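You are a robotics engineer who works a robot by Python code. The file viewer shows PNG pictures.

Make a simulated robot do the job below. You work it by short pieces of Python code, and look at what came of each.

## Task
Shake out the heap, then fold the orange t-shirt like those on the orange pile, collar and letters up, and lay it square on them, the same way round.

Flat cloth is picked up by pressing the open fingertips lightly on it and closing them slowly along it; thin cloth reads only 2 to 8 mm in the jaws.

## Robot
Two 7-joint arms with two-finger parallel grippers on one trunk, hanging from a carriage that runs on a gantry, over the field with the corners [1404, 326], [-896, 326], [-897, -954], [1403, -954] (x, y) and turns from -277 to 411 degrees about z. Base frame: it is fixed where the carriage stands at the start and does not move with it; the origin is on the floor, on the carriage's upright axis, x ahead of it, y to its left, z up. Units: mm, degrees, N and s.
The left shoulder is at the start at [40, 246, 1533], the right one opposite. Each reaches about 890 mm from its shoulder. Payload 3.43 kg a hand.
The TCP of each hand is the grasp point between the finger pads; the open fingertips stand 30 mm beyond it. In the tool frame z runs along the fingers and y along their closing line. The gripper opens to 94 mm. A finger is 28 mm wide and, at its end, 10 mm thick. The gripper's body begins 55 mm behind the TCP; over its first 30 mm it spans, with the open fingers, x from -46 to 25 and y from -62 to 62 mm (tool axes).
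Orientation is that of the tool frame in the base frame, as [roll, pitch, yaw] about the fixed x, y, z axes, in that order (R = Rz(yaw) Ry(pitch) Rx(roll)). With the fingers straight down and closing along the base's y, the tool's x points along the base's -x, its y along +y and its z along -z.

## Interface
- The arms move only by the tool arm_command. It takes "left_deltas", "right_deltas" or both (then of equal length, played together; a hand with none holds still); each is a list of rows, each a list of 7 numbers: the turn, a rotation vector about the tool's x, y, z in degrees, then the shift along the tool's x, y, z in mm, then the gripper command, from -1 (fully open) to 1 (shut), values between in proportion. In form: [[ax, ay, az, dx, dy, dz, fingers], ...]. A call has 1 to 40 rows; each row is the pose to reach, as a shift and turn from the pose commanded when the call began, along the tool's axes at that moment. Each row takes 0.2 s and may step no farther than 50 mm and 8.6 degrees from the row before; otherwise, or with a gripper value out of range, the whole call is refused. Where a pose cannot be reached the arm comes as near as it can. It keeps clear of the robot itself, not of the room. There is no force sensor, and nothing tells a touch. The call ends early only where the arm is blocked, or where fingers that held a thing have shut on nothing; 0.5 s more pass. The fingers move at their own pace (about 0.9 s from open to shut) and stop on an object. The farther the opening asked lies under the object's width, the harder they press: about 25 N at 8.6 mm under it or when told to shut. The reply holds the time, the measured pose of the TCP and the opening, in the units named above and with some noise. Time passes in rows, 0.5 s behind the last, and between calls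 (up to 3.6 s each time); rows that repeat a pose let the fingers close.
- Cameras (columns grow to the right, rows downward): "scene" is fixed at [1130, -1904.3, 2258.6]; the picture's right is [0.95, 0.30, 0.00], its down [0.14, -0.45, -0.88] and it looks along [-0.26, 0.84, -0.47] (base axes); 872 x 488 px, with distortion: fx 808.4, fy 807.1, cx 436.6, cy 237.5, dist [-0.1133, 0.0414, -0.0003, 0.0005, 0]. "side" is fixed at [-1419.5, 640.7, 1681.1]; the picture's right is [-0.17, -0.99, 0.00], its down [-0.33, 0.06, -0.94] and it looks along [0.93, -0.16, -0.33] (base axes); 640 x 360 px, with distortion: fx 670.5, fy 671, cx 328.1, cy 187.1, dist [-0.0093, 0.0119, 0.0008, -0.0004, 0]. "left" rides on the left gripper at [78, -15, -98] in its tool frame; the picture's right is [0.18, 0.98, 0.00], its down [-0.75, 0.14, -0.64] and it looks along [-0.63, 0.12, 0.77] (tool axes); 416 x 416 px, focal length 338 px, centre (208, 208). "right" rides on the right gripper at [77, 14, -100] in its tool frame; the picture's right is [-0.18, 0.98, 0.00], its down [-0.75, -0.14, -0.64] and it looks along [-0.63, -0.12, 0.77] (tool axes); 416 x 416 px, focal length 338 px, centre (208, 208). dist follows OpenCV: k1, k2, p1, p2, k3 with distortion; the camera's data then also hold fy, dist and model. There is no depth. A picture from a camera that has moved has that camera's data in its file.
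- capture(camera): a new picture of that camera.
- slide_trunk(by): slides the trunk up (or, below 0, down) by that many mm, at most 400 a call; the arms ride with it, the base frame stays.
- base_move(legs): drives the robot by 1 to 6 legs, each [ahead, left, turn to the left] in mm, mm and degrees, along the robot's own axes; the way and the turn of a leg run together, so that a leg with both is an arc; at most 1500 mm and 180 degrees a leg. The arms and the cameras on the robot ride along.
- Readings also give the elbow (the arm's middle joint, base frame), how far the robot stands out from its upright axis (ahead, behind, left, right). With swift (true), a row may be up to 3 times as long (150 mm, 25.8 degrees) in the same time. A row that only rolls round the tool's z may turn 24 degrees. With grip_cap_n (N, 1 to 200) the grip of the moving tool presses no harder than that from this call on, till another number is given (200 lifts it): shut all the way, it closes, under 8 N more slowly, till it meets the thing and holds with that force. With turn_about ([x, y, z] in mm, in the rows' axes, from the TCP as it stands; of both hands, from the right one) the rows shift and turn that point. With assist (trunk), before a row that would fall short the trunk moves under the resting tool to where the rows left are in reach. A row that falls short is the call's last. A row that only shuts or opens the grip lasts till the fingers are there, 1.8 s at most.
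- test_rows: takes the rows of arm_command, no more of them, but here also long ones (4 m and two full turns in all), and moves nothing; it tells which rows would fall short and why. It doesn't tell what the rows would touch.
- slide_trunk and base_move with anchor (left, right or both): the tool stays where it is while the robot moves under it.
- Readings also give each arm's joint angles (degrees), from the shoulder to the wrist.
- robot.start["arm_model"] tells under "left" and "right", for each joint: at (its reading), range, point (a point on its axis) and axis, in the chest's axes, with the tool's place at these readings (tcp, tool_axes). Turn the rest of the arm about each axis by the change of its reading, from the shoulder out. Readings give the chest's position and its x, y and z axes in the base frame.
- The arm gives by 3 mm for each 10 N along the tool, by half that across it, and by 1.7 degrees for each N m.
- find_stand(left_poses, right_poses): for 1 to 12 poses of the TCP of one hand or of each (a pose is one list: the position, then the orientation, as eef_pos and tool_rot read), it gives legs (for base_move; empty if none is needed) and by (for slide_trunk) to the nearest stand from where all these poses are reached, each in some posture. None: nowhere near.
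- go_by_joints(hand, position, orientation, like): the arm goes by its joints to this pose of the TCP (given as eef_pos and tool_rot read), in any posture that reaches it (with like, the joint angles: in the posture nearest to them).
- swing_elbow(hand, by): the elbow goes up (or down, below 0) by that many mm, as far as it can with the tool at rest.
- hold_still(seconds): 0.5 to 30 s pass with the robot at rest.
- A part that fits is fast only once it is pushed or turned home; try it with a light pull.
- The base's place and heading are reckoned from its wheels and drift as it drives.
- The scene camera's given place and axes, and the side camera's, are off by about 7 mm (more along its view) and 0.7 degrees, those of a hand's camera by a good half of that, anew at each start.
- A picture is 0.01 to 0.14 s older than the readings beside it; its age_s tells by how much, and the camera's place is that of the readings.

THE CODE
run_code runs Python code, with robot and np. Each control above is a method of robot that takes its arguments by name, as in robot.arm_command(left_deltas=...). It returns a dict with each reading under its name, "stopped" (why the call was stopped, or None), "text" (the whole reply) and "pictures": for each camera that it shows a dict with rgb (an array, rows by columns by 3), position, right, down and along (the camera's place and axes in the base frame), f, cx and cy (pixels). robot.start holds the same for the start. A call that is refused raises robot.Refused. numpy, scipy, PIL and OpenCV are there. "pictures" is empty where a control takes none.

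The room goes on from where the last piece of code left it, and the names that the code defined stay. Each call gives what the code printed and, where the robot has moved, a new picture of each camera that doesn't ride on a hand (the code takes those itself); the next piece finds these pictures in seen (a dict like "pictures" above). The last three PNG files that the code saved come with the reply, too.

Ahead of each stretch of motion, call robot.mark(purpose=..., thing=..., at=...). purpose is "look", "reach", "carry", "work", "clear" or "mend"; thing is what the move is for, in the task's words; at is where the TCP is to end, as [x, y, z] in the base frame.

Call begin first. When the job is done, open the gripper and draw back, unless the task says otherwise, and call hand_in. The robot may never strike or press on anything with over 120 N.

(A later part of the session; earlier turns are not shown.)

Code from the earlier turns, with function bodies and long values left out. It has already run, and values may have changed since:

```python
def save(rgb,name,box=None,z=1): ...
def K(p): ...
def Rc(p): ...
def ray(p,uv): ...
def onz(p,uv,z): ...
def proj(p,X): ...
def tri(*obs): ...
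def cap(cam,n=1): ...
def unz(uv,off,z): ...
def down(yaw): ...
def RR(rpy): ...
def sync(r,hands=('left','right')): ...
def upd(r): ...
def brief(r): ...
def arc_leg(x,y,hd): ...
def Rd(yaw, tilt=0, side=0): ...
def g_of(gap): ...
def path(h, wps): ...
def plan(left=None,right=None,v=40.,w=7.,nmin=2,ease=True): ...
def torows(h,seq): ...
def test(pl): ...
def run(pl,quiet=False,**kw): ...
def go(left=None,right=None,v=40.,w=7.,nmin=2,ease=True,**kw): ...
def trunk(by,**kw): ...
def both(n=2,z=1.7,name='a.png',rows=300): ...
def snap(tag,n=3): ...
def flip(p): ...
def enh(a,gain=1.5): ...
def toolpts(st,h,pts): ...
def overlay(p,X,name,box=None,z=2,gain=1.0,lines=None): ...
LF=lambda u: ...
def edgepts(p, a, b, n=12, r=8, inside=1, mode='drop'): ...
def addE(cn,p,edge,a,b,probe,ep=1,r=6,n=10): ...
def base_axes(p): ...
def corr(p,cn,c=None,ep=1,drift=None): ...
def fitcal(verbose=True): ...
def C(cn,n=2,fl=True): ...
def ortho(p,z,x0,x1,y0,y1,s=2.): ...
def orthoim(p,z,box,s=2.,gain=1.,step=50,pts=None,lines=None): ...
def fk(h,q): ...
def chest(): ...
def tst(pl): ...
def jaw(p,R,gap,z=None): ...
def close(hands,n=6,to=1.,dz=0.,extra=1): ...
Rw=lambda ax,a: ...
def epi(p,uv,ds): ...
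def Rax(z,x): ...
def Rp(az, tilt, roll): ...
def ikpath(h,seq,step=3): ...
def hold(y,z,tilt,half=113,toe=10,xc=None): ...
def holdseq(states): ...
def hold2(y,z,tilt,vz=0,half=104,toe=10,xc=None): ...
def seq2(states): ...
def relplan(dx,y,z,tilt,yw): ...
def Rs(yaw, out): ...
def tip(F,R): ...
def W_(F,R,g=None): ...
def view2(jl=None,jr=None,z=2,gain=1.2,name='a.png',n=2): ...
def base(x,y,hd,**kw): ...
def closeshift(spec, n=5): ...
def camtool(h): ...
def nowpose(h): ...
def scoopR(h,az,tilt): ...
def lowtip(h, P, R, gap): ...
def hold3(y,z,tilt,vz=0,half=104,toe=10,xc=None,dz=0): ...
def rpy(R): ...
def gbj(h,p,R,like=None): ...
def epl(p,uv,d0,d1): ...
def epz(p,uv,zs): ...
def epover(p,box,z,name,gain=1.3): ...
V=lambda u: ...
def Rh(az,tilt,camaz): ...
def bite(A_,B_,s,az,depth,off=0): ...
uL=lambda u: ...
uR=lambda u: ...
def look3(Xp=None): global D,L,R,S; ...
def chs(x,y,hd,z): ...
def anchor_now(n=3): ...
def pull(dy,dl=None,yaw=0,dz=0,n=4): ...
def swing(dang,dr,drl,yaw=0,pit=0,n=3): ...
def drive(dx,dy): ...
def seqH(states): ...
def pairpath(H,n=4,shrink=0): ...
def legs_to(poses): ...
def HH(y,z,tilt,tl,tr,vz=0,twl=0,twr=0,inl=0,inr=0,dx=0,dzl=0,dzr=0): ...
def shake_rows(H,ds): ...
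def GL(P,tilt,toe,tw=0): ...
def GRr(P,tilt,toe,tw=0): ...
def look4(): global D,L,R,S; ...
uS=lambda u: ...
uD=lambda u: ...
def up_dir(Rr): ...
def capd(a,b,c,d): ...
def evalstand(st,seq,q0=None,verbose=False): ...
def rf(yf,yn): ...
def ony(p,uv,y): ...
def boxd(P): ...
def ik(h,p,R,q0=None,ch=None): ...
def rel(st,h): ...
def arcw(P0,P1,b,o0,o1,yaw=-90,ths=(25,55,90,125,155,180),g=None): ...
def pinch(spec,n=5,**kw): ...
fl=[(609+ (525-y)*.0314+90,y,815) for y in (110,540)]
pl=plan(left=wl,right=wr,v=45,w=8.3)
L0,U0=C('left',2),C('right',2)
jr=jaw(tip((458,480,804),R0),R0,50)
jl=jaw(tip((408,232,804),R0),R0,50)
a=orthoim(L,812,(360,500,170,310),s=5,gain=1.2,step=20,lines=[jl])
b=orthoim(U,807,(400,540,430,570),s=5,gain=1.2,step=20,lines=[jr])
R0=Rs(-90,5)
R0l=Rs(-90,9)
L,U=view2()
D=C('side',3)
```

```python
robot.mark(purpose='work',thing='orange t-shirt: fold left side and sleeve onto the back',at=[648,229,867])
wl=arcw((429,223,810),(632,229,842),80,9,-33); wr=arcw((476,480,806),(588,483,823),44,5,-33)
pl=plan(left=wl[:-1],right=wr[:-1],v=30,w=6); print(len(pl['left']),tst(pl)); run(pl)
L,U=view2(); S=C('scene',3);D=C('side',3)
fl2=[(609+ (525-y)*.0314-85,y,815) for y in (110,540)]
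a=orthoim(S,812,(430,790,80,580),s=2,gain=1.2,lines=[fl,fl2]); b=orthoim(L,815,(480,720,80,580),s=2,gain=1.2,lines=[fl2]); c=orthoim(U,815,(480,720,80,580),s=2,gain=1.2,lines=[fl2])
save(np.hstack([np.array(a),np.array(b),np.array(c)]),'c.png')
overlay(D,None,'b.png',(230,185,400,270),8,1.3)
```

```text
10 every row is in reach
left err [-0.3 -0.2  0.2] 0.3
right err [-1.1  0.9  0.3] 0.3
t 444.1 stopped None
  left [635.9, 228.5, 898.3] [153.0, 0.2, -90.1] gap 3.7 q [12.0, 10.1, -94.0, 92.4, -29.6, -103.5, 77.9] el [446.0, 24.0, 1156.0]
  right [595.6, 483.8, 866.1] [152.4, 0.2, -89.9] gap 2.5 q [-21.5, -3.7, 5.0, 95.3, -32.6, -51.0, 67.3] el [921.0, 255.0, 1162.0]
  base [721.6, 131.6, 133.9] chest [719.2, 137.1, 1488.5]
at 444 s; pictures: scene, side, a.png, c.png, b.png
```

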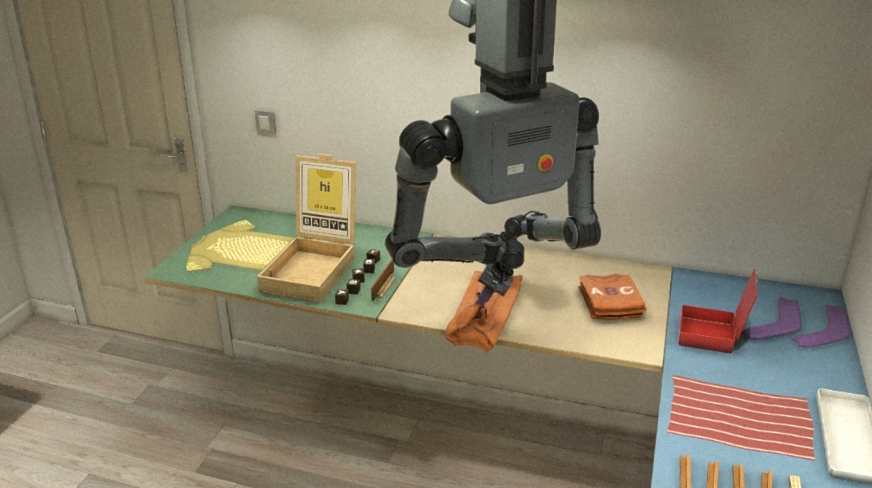

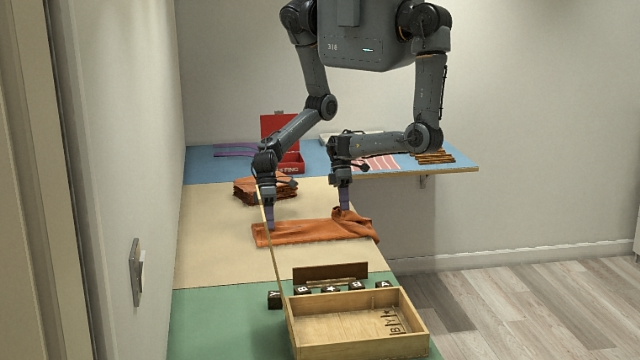

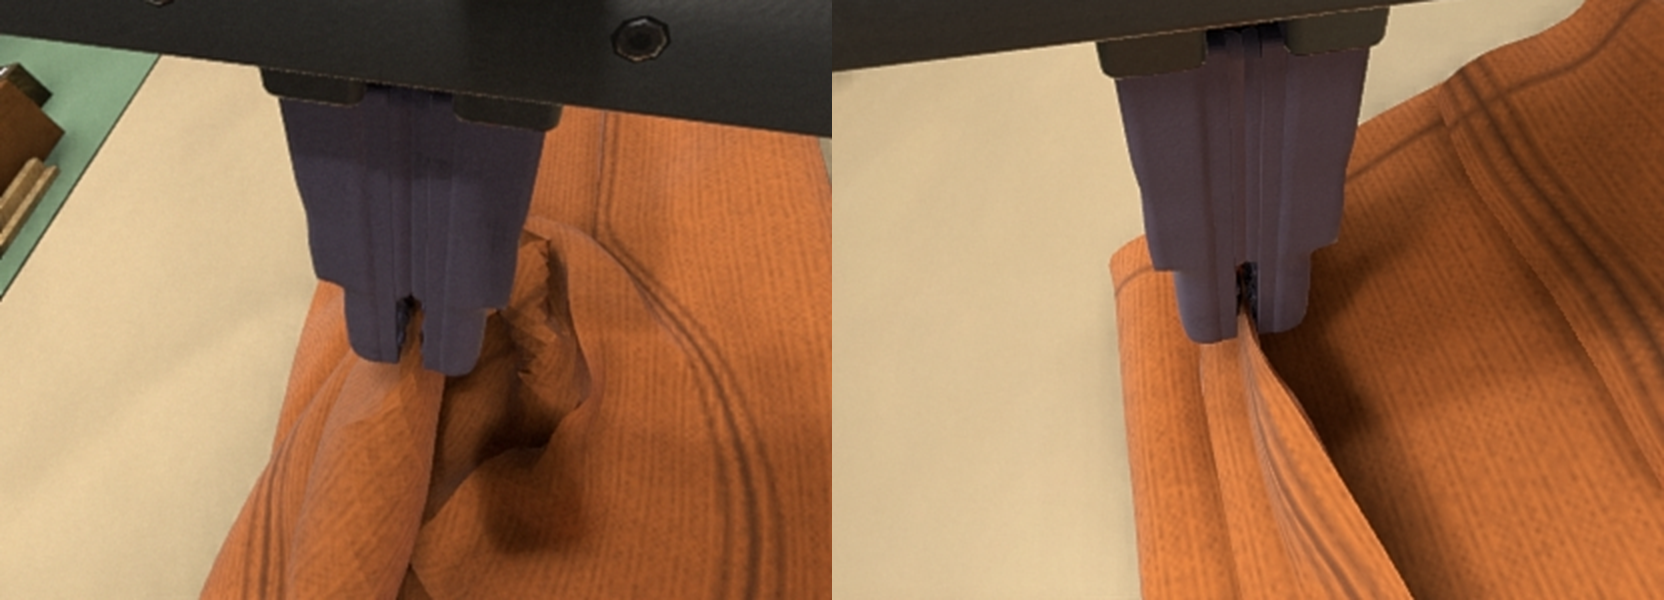

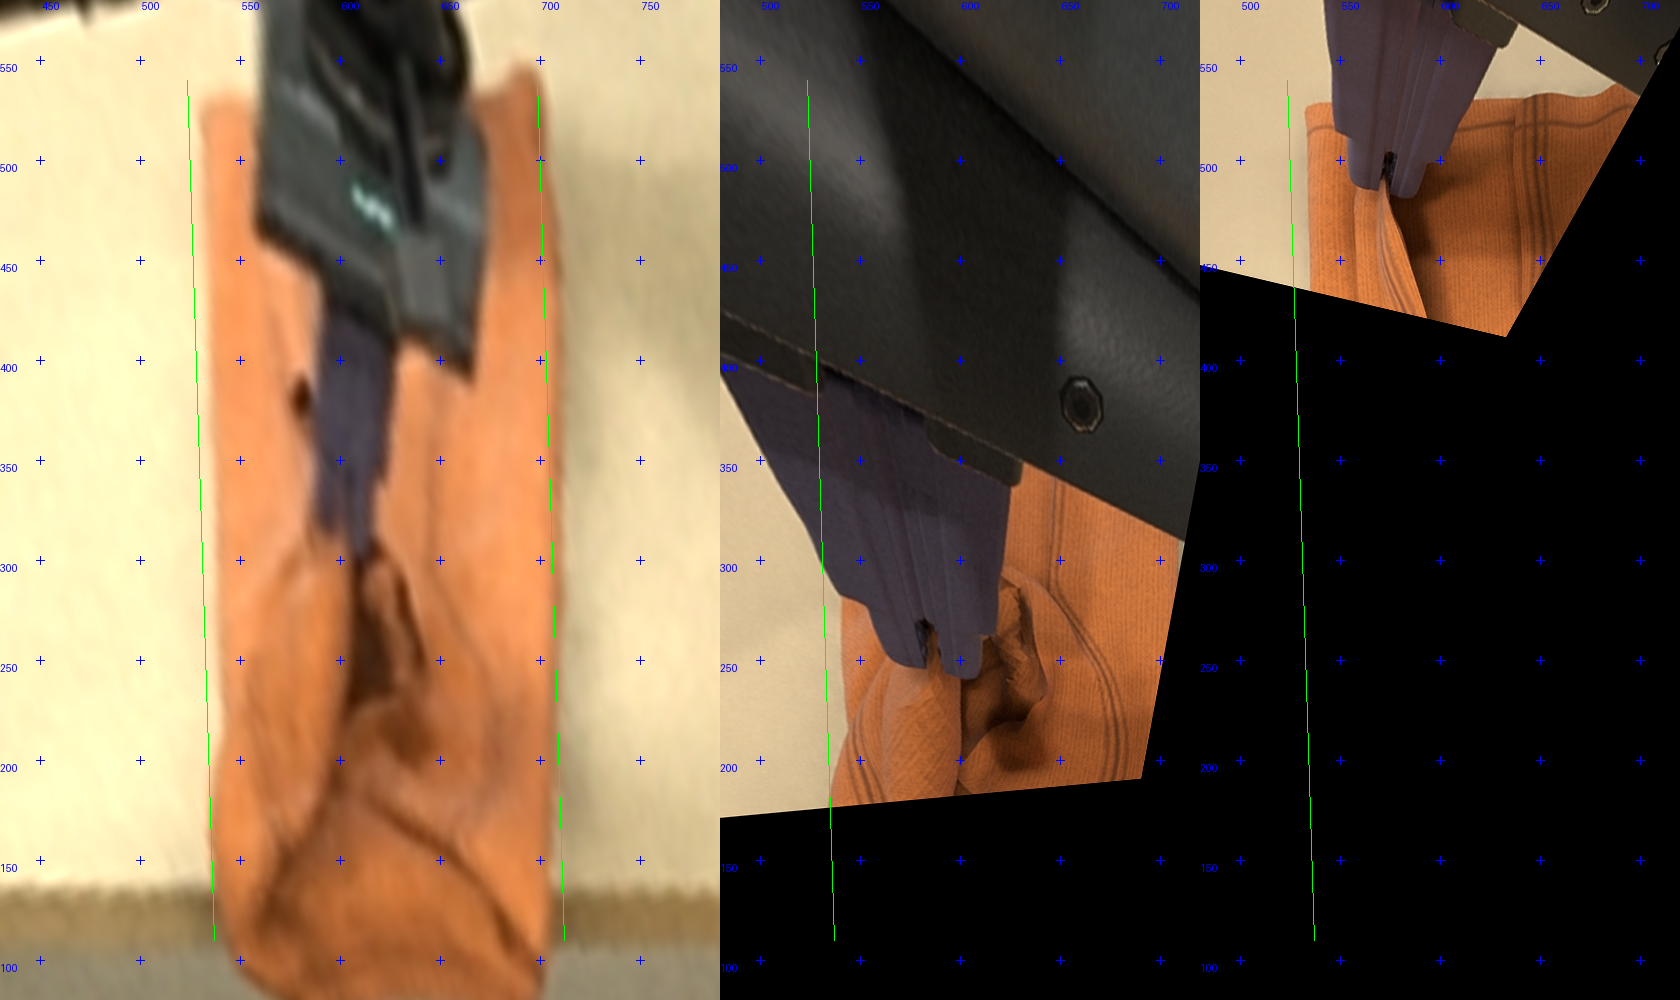

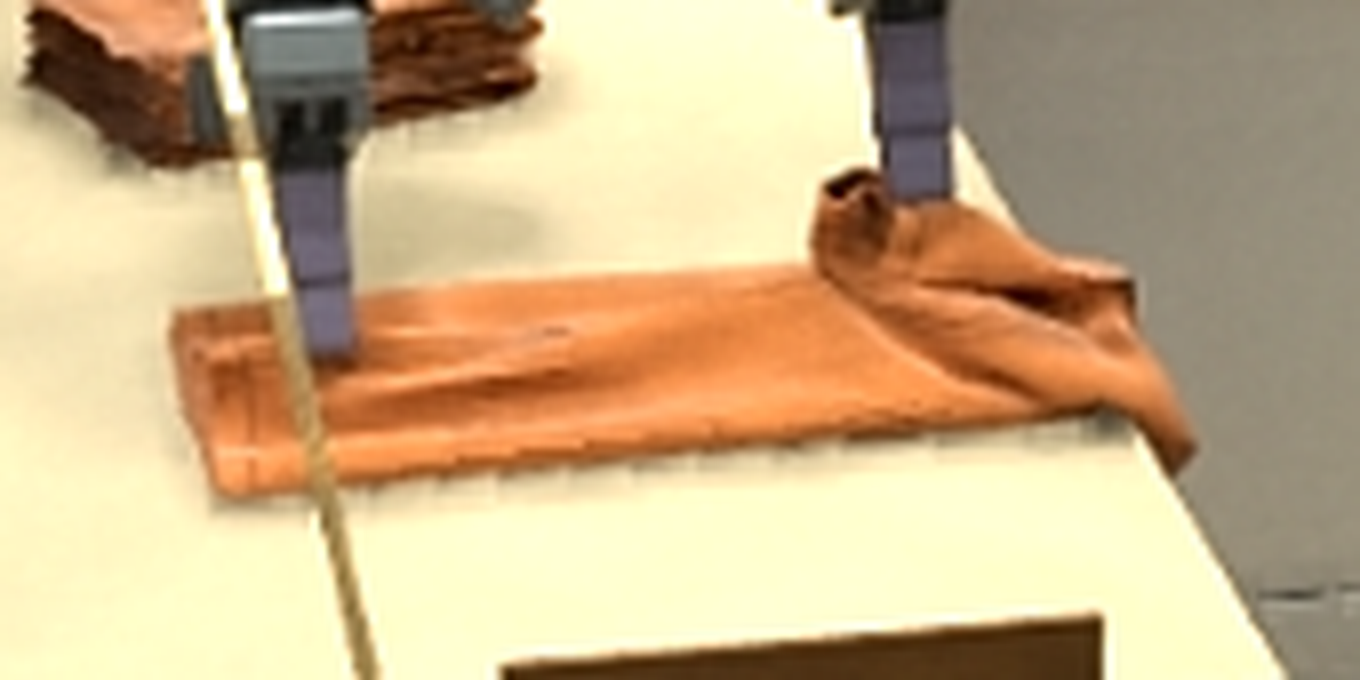

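```python
R1=Rs(-90,-33)
Fl=np.array([630,222,838.]);Fr=np.array([587,483,823.])
go(left=[W_(Fl,R1)],right=[W_(Fr,R1)],v=16)
robot.mark(purpose='clear',thing='orange t-shirt: left flap',at=[685,222,945])
cl=Rw('y',33).apply([-1,0,0]); ax=R1.apply([0,0,-1]); print(cl,ax)
g1=g_of(24)
pl={h:[(tip(F+cl*s,R1),R1,g1) for s in (3,9,10)] for h,F in (('left',Fl),('right',Fr))}
run(pl,grip_cap_n=200)
pl=plan(left=[W_(Fl+cl*10+ax*25+[8,0,0],R1),W_(Fl+[35,0,80],Rs(-90,-18))],right=[W_(Fr+cl*10+ax*25+[8,0,0],R1),W_(Fr+[40,0,80],Rs(-90,-18))],v=[18,35]); print(tst(pl)); run(pl)
L,U=view2(); S=C('scene',3);D=C('side',3)
overlay(D,None,'b.png',(230,185,400,270),8,1.3);overlay(S,None,'c.png',(410,250,570,360),9,1.2)
```

```text
left err [-0.   0.  -0.1] 0.1
right err [-0.9  0.7 -0.5] 0.2
t 445.5 stopped None
  left [646.3, 222.0, 863.1] [147.0, 0.1, -90.1] gap 3.7 q [13.9, 4.1, -102.0, 80.5, -27.1, -102.5, 82.8] el [467.0, 53.0, 1157.0]
  right [602.4, 483.7, 847.7] [147.0, -0.1, -89.8] gap 2.5 q [-21.5, -3.4, 8.2, 90.4, -36.7, -42.0, 66.3] el [923.0, 258.0, 1162.0]
  base [721.6, 131.6, 133.9] chest [719.2, 137.0, 1488.5]
[-0.83867057  0.          0.54463904] [0.54463904 0.         0.83867057]
left err [-0.3  0.  -0.3] 0.2
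right err [-1.1  0.7 -0. ] 0.2
t 446.4 stopped None
  left [637.7, 222.0, 868.3] [147.1, 0.1, -90.1] gap 23.6 q [14.1, 5.6, -101.0, 82.7, -27.5, -103.1, 82.2] el [459.0, 48.0, 1156.9]
  right [593.9, 483.7, 853.6] [147.1, -0.1, -89.8] gap 23.6 q [-21.1, -3.9, 7.6, 91.1, -36.2, -43.2, 66.6] el [919.0, 257.0, 1162.0]
  base [721.6, 131.6, 133.9] chest [719.2, 137.1, 1488.5]
every row is in reach
left err [-0.1 -0.1  0.2] 0.2
right err [-0.3  0.8  0.2] 0.4
t 448.0 stopped None
  left [674.2, 221.9, 946.7] [161.8, 0.1, -90.1] gap 23.6 q [4.5, 11.5, -86.5, 102.9, -31.6, -106.1, 73.3] el [468.0, -11.0, 1152.0]
  right [636.0, 483.8, 931.7] [161.7, 0.2, -90.0] gap 23.6 q [-25.2, -5.0, 8.4, 111.0, -43.3, -69.4, 77.0] el [931.1, 236.0, 1170.0]
  base [721.6, 131.6, 133.9] chest [719.2, 137.1, 1488.8]
at 448 s; pictures: scene, side, a.png, b.png, c.png
```

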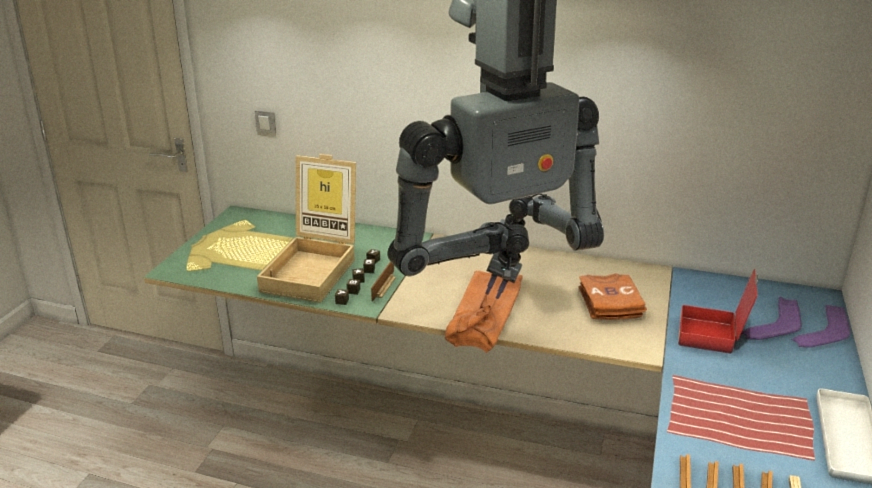

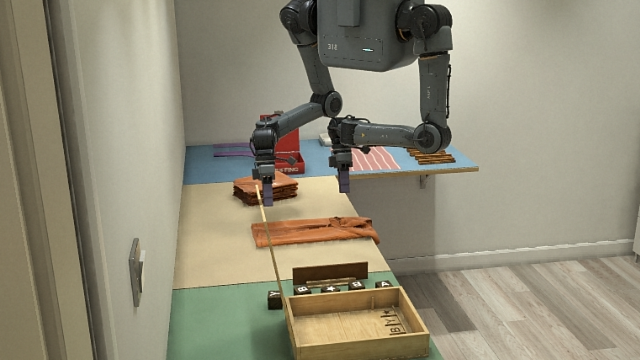

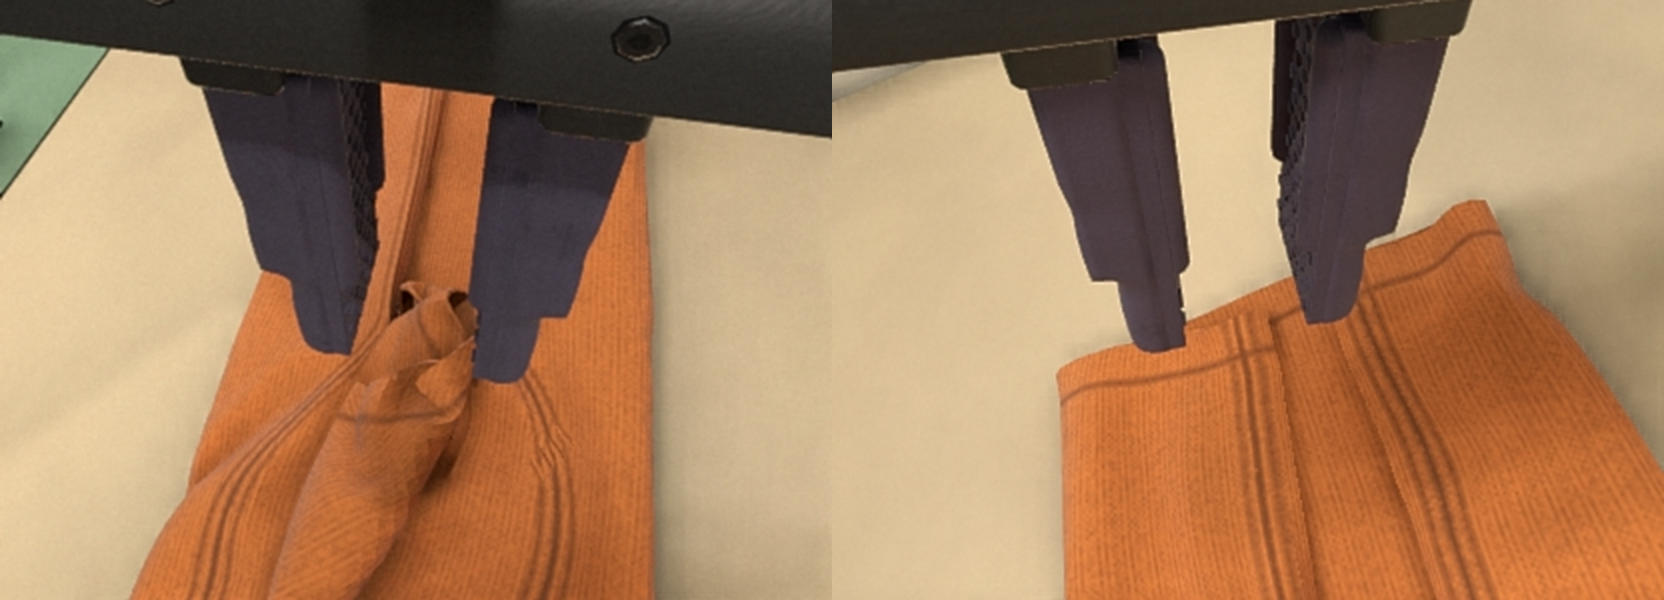

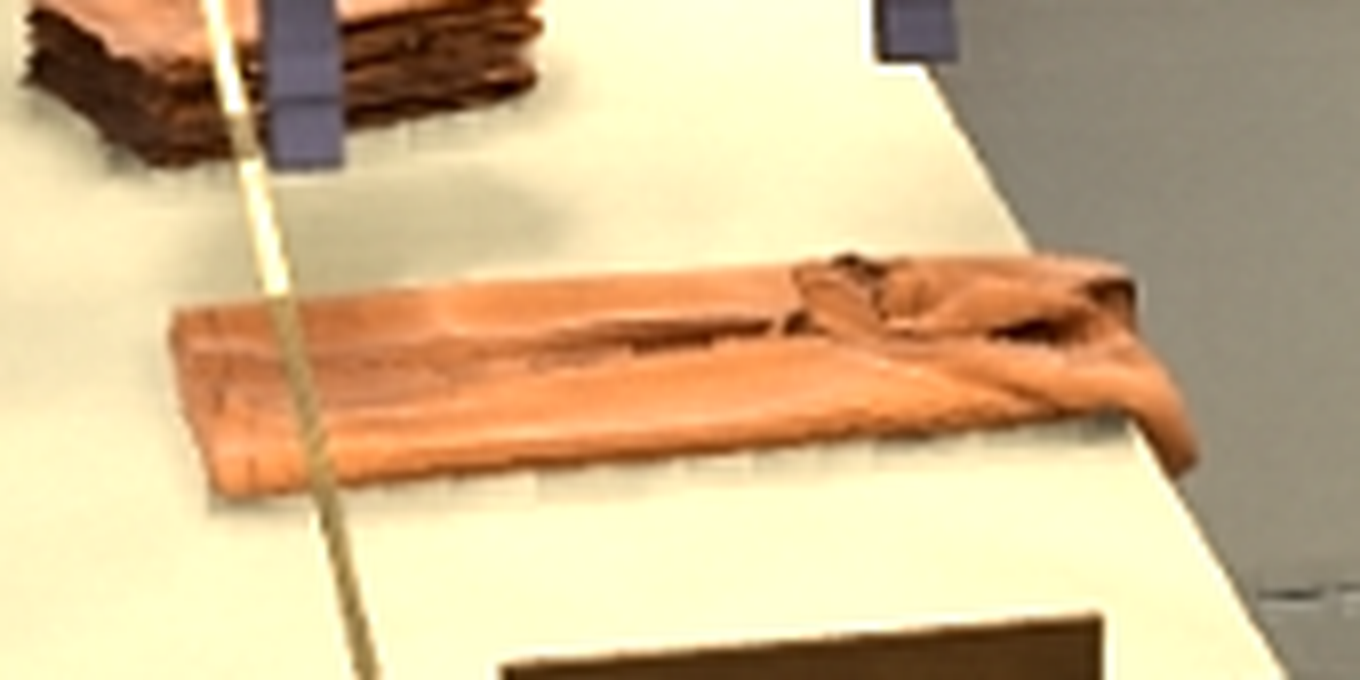

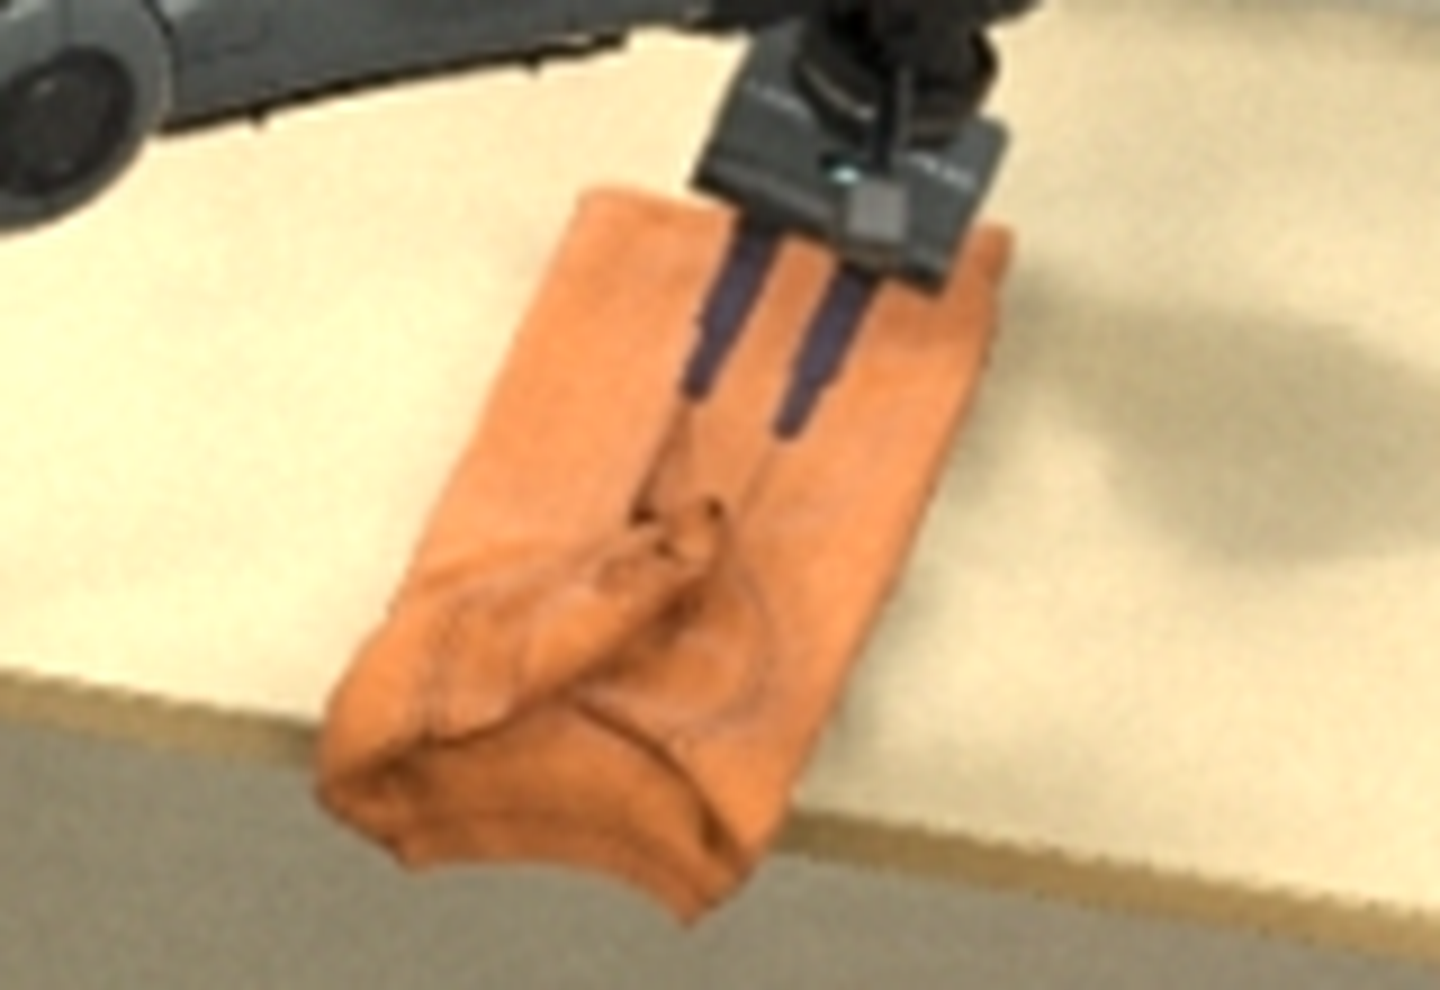

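```python
print(tri((L,(229,262)),(S,unz((712,500),(410,250),9)),(D,unz((848,258),(230,185),8))))
print('L shoulder corner',tri((S,unz((318,790),(410,250),9)),(D,unz((1196,462),(230,185),8))))
a=orthoim(S,812,(480,760,70,580),s=2,gain=1.2,lines=[fl,fl2]); b=orthoim(L,820,(480,760,70,580),s=2,gain=1.2,lines=[fl,fl2]); c=orthoim(U,813,(480,760,70,580),s=2,gain=1.2,lines=[fl,fl2])
save(np.hstack([np.array(a),np.array(b),np.array(c)]),'c.png')
overlay(L,None,'a.png',(100,240,300,416),6,1.3)
D=C('side',8);overlay(D,None,'b.png',(315,205,390,255),18,1.3)
```

```text
(array([645.2, 262.8, 846.1]), [7.7, 1.8, 9.3])
L shoulder corner (array([536.1, 130.9, 785. ]), [2.1, 2.1])
at 448 s; pictures: c.png, a.png, b.png
```

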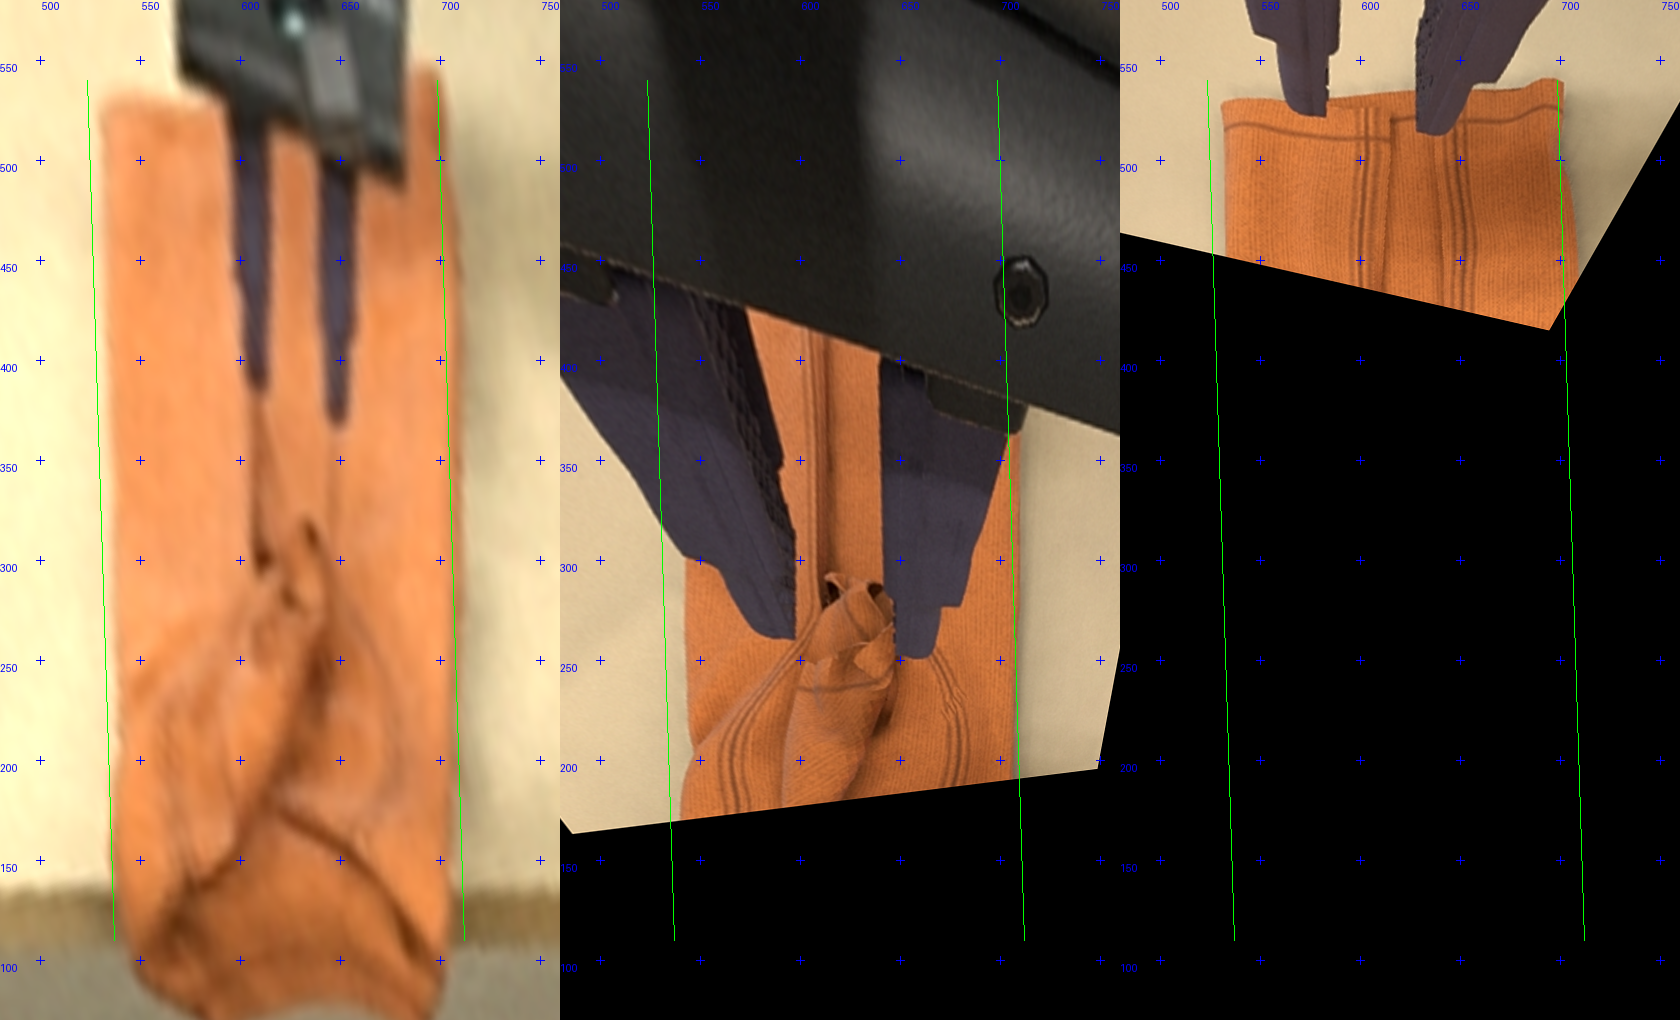

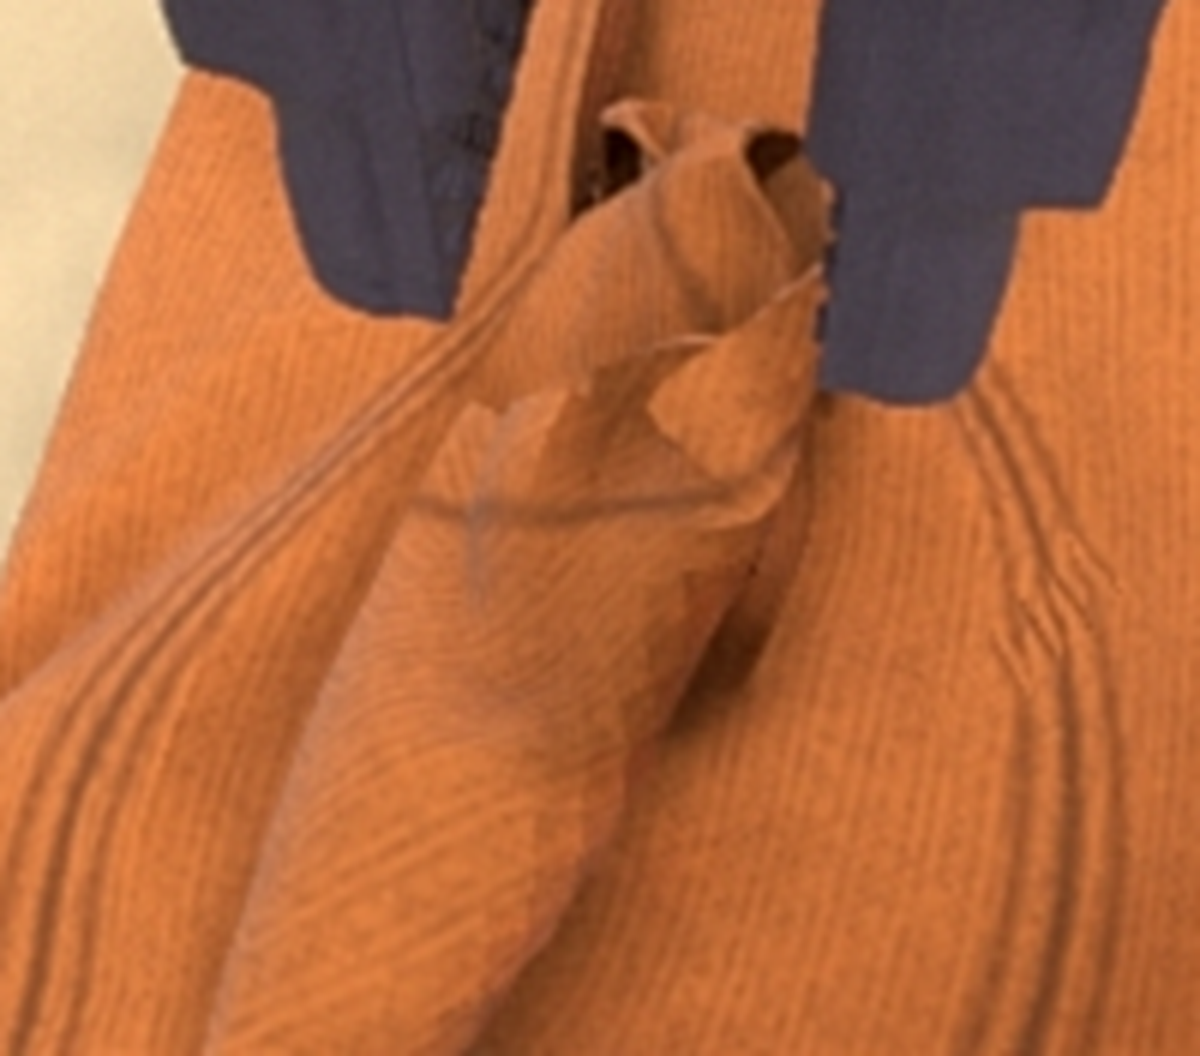

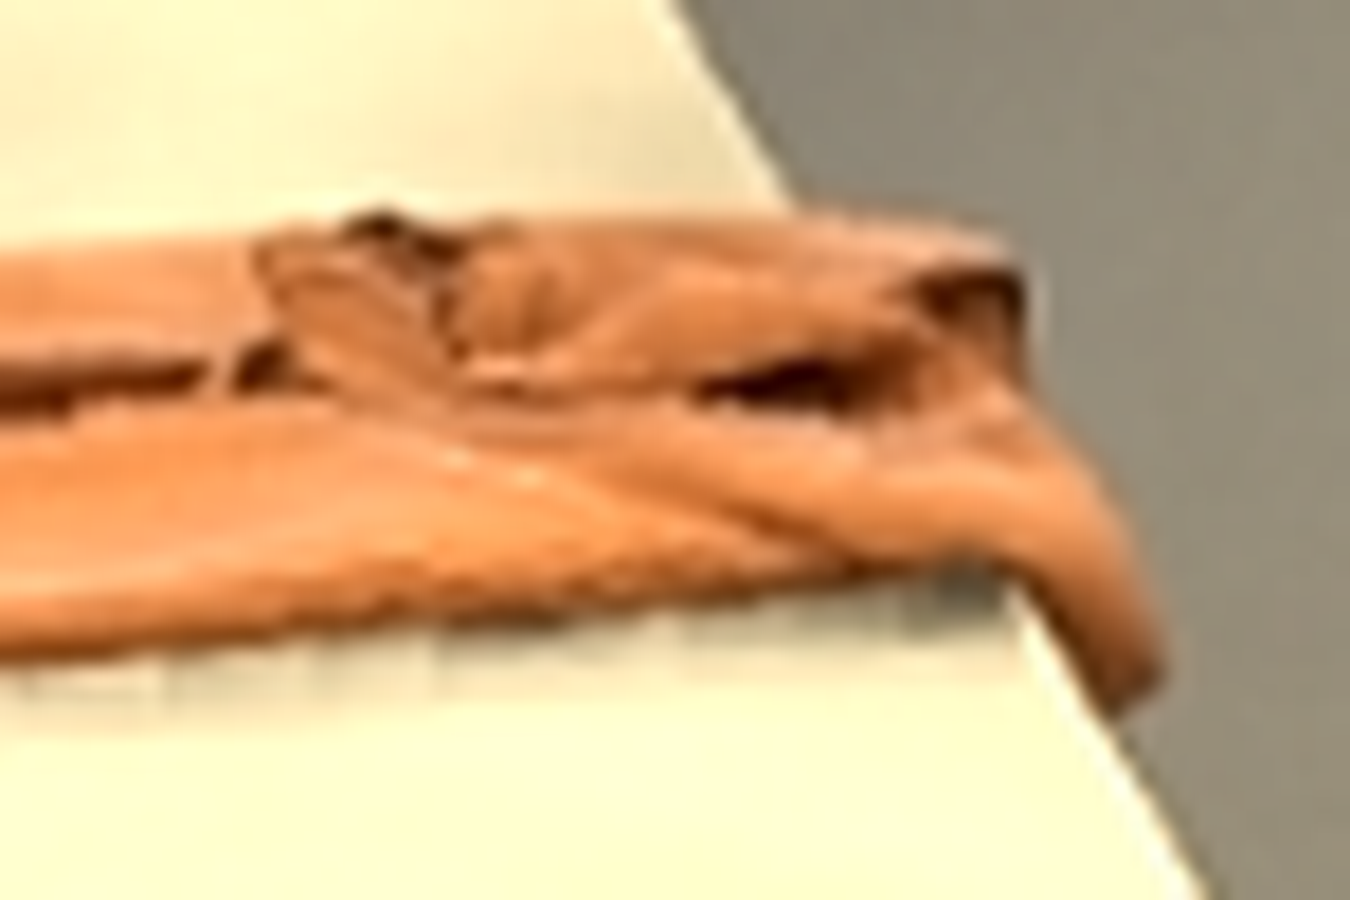

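```python
Lz=lambda u,v:unz((u,v),(100,240),6); Dz=lambda u,v:unz((u,v),(315,205),18); Sz=lambda u,v:unz((u,v),(410,250),9)
print('low loop',tri((L,Lz(770,130)),(D,Dz(255,250))),tri((L,Lz(770,130)),(S,Sz(712,500))))
print('pinch bump',tri((L,Lz(820,270)),(D,Dz(385,212))))
print('top corner',tri((L,Lz(470,400)),(D,Dz(465,368))),tri((L,Lz(470,400)),(S,Sz(605,572))))
print('right loop',tri((L,Lz(615,103)),(D,Dz(262,335))))
print('free edge',tri((L,Lz(235,950)),(D,Dz(760,365))))
print('shoulder tip',tri((S,Sz(432,742)),(D,Dz(930,400))))
S=C('scene',8); overlay(S,None,'c.png',(440,295,505,355),18,1.3)
```

```text
low loop (array([642.8, 278.3, 836.9]), [0.5, 0.5]) (array([643.2, 276.3, 839.3]), [0.4, 0.4])
pinch bump (array([652.1, 254.4, 840.4]), [2.4, 2.4])
top corner (array([605.9, 246.3, 825.9]), [0.5, 0.5]) (array([608. , 247.2, 822.4]), [3.4, 3.4])
right loop (array([618.6, 283.7, 831.1]), [2.1, 2.1])
free edge (array([595.4, 188.5, 825.8]), [3.4, 3.4])
shoulder tip (array([579.6, 154.6, 812.8]), [12.4, 12.4])
at 448 s; pictures: c.png
```

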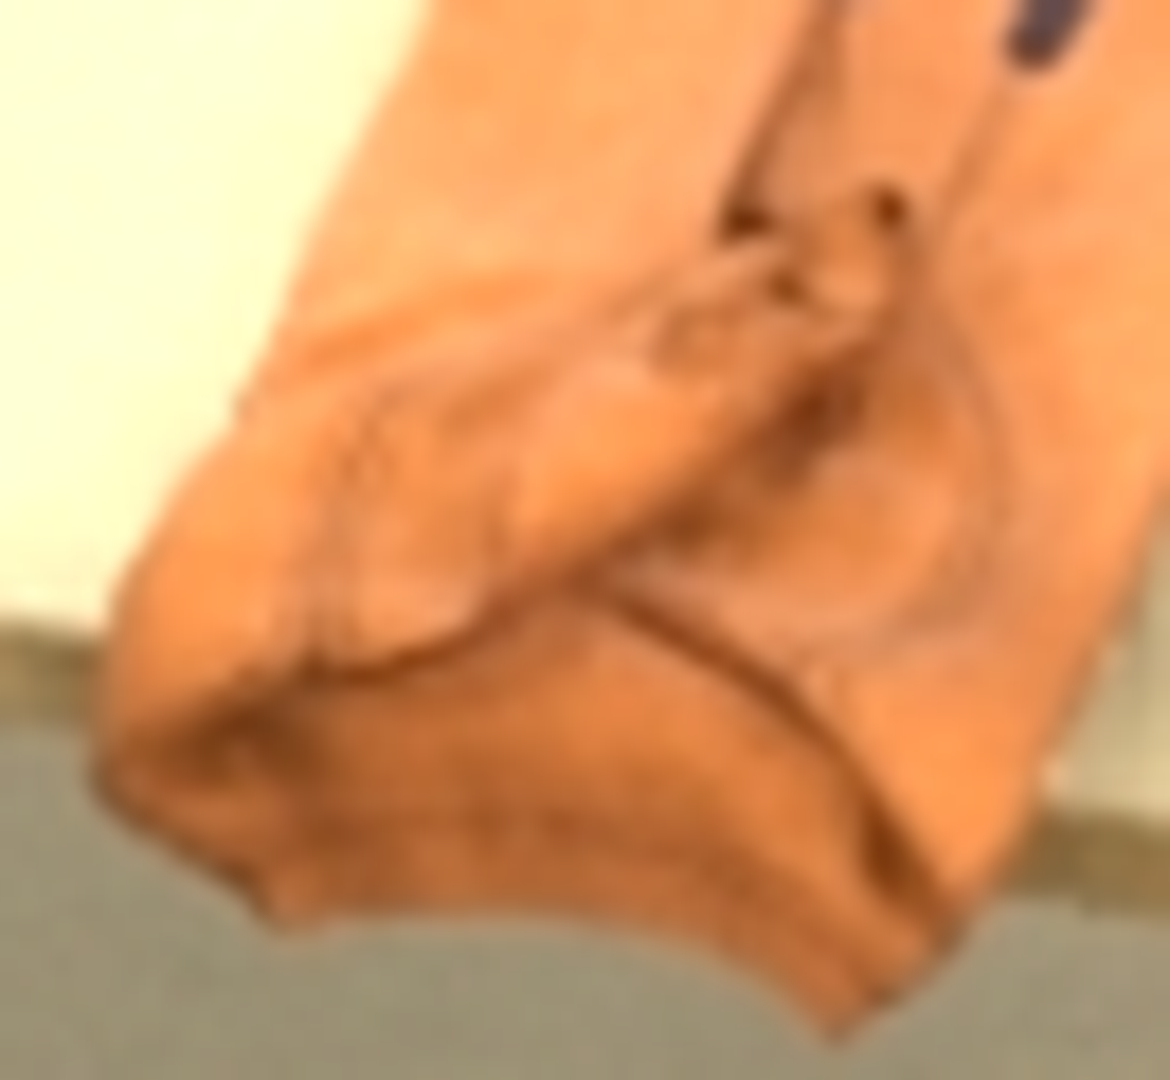

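```python
robot.mark(purpose='mend',thing='orange t-shirt: rolled corner of the left sleeve',at=[600,228,852])
def Rq(yaw,out): return Rw('z',yaw+90)*Rs(-90,out)
Rm=Rq(-106,10)
pl=plan(left=[W_((603,228,858),Rm,g_of(36))],v=40,w=8); print(tst(pl)); run(pl)
L1=L; L=C('left',2); D=C('side',4)
jl=jaw(tip((603,228,823),Rm),Rm,36)
overlay(L,None,'a.png',(80,200,340,416),4,1.3,lines=[jl])
save(np.array(orthoim(L,826,(550,690,170,310),s=6,gain=1.3,step=20,lines=[jl])),'b.png')
```

```text
every row is in reach
left err [-0.6 -0.1 -0.4] 0.2
t 449.6 stopped None
  left [597.4, 229.3, 887.1] [-170.0, 0.2, -106.1] gap 35.6 q [-14.7, 11.4, -38.6, 99.2, -56.0, -79.2, 35.0] el [523.0, -83.0, 1158.0]
  right [635.8, 483.5, 931.3] [161.7, 0.1, -90.0] gap 23.6 q [-25.1, -5.1, 8.4, 110.9, -43.4, -69.4, 77.0] el [930.0, 236.0, 1170.0]
  base [721.6, 131.6, 133.9] chest [719.2, 137.0, 1488.8]
at 450 s; pictures: scene, side, a.png, b.png
```

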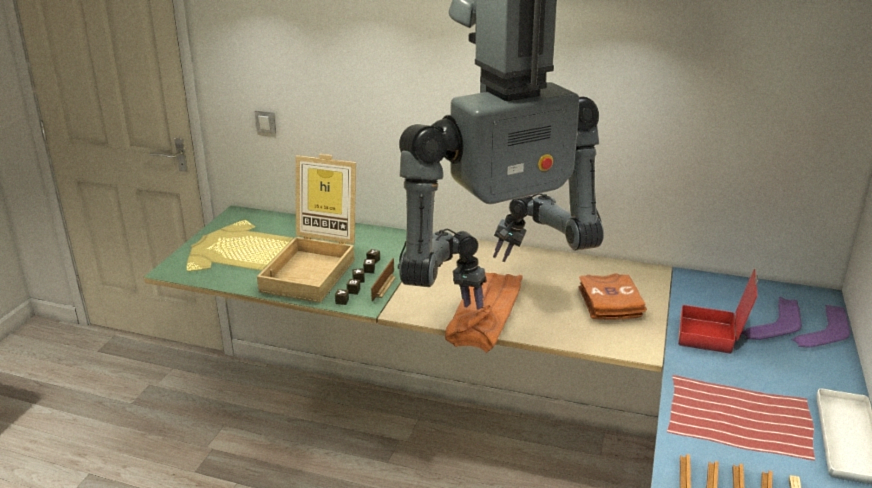

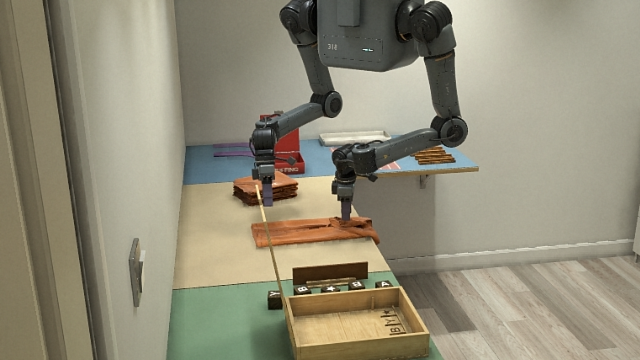

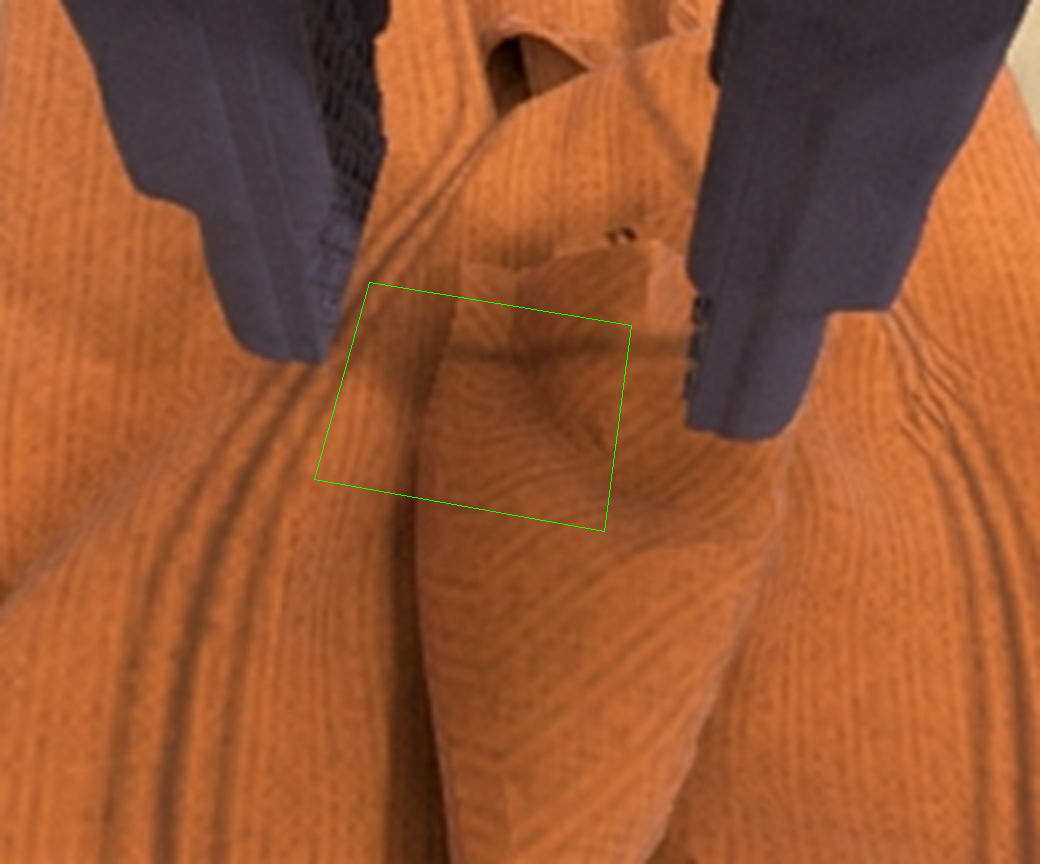

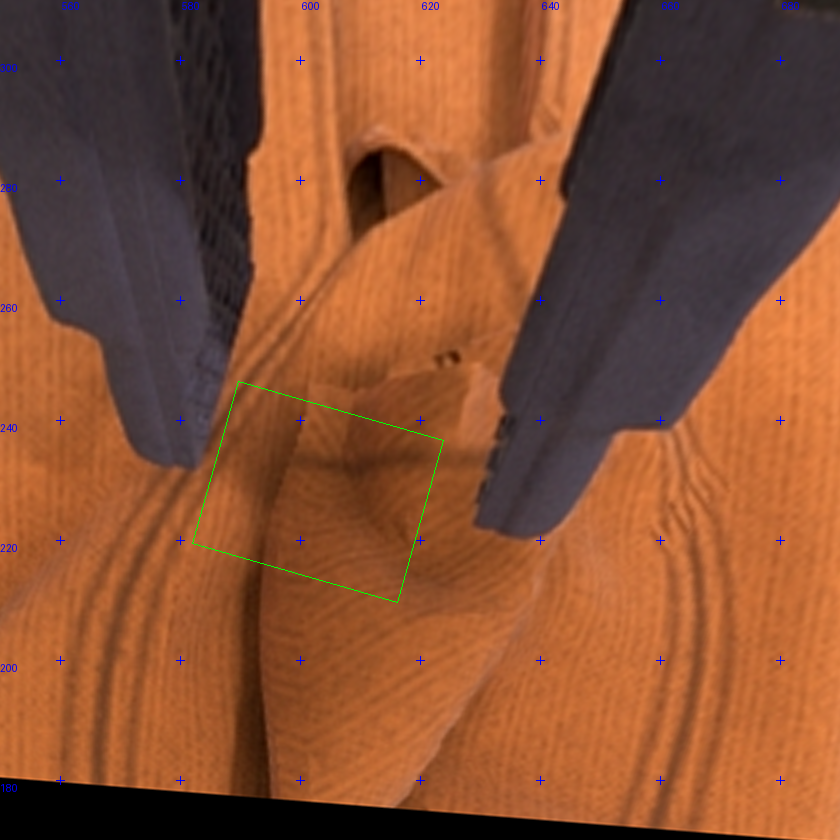

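```python
L4=lambda u,v:unz((u,v),(80,200),4)
for nm,a,b in [('corner',(462,262),(470,402)),('stitch edge',(447,355),(415,497)),('notch',(520,272),(500,412)),('stitch valley',(520,350),(478,512)),('right loop',(510,20),(615,103)),('seam kink',(935,385),(1065,595)),('cuff stitch/edge',(628,55),(652,172))]:
    print(nm,tri((L,L4(*a)),(L1,Lz(*b))))
import cv2
def sweep(pa,pb,box,zs,win=9):
    # plane sweep: height of best match for each cell
    x0,x1,y0,y1=box; best=None
    sc=[]
    for z in zs:
        A=ortho(pa,z,x0,x1,y0,y1,2.).astype(np.float32).mean(2);B=ortho(pb,z,x0,x1,y0,y1,2.).astype(np.float32).mean(2)
        A-=cv2.GaussianBlur(A,(0,0),6);B-=cv2.GaussianBlur(B,(0,0),6)
        g=lambda X:cv2.GaussianBlur(X,(0,0),win)
        sc.append(g(A*B)/np.sqrt(g(A*A)*g(B*B)+1e-6))
    sc=np.array(sc); return np.array(zs)[sc.argmax(0)],sc.max(0)
Z,Q=sweep(L,L1,(560,680,180,280),np.arange(805,850,1.))
for y in range(270,185,-10): print(y,' '.join('%4d%s'%(Z[int((280-y)*2),int((x-560)*2)],' ' if Q[int((280-y)*2),int((x-560)*2)]>.6 else '?') for x in range(565,680,10)))
```

```text
corner (array([602.9, 249.5, 819.7]), [0.0, 0.0])
stitch edge (array([599.6, 235.8, 821. ]), [0.6, 0.6])
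notch (array([609.8, 245.7, 824.6]), [0.3, 0.3])
stitch valley (array([609. , 234.5, 822.9]), [0.2, 0.2])
right loop (array([614. , 293. , 820.3]), [0.2, 0.2])
seam kink (array([675.8, 234.6, 808.2]), [0.2, 0.2])
cuff stitch/edge (array([627.2, 274.3, 834.7]), [0.9, 0.9])
270  821?  837?  811?  812?  818?  820   824?  833?  833?  820?  806?  841?
260  833?  837?  837?  810?  817?  805?  833?  831?  805?  835?  833?  841?
250  820?  823?  811?  817?  822?  827?  823?  805?  805?  845?  831?  831?
240  849?  806?  820?  820?  822   810   844?  839?  805?  844?  815?  810?
230  815?  815?  822?  821   822   828?  845?  807?  838?  814?  808?  809 
220  823   824   823?  822?  823?  848?  844?  805?  814?  813?  808   808 
210  824   824   824?  823   823?  834?  834?  829?  808?  822?  809?  808 
200  823   824   824?  824   822?  835   835?  825?  808?  808?  807?  808 
190  820?  821?  825?  826   835?  834?  822?  824?  832?  817?  807?  815?
at 450 s; pictures: none, as the robot has not moved
```

```python
go(left=[W_((606,226,832),Rm,g_of(30)),W_((606,226,820.5),Rm)],v=[20,10])
cd=Rw('z',-16).apply([1,0,0])
pinch({'left':-11*cd+[0,0,-1.2]},n=4,grip_cap_n=12)
L=C('left',2); overlay(L,None,'a.png',(80,200,340,416),4,1.3)
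```

```text
left err [-0.1  0.1 -0.4] 0.3
t 450.7 stopped None
  left [600.9, 227.5, 849.6] [-170.0, 0.3, -106.1] gap 30.7 q [-8.9, 15.6, -48.4, 92.6, -45.8, -71.2, 33.9] el [487.0, -75.0, 1157.0]
  right [636.0, 483.6, 931.3] [161.7, 0.1, -90.0] gap 23.6 q [-25.1, -5.1, 8.4, 110.9, -43.4, -69.4, 77.0] el [930.0, 236.0, 1170.0]
  base [721.6, 131.6, 133.9] chest [719.2, 137.0, 1488.8]
left err [ 0.2  0.4 -0.2] 0.3
t 452.6 stopped None
  left [590.6, 230.9, 848.6] [-170.0, 0.3, -106.1] gap 2.8 q [-8.6, 15.2, -46.5, 92.0, -47.4, -71.0, 33.5] el [486.0, -73.0, 1156.0]
  right [636.0, 483.7, 931.3] [161.7, 0.1, -90.0] gap 23.6 q [-25.1, -5.1, 8.4, 110.9, -43.4, -69.4, 77.0] el [930.0, 236.0, 1170.0]
  base [721.6, 131.6, 133.9] chest [719.2, 137.1, 1488.8]
at 453 s; pictures: scene, side, a.png
```

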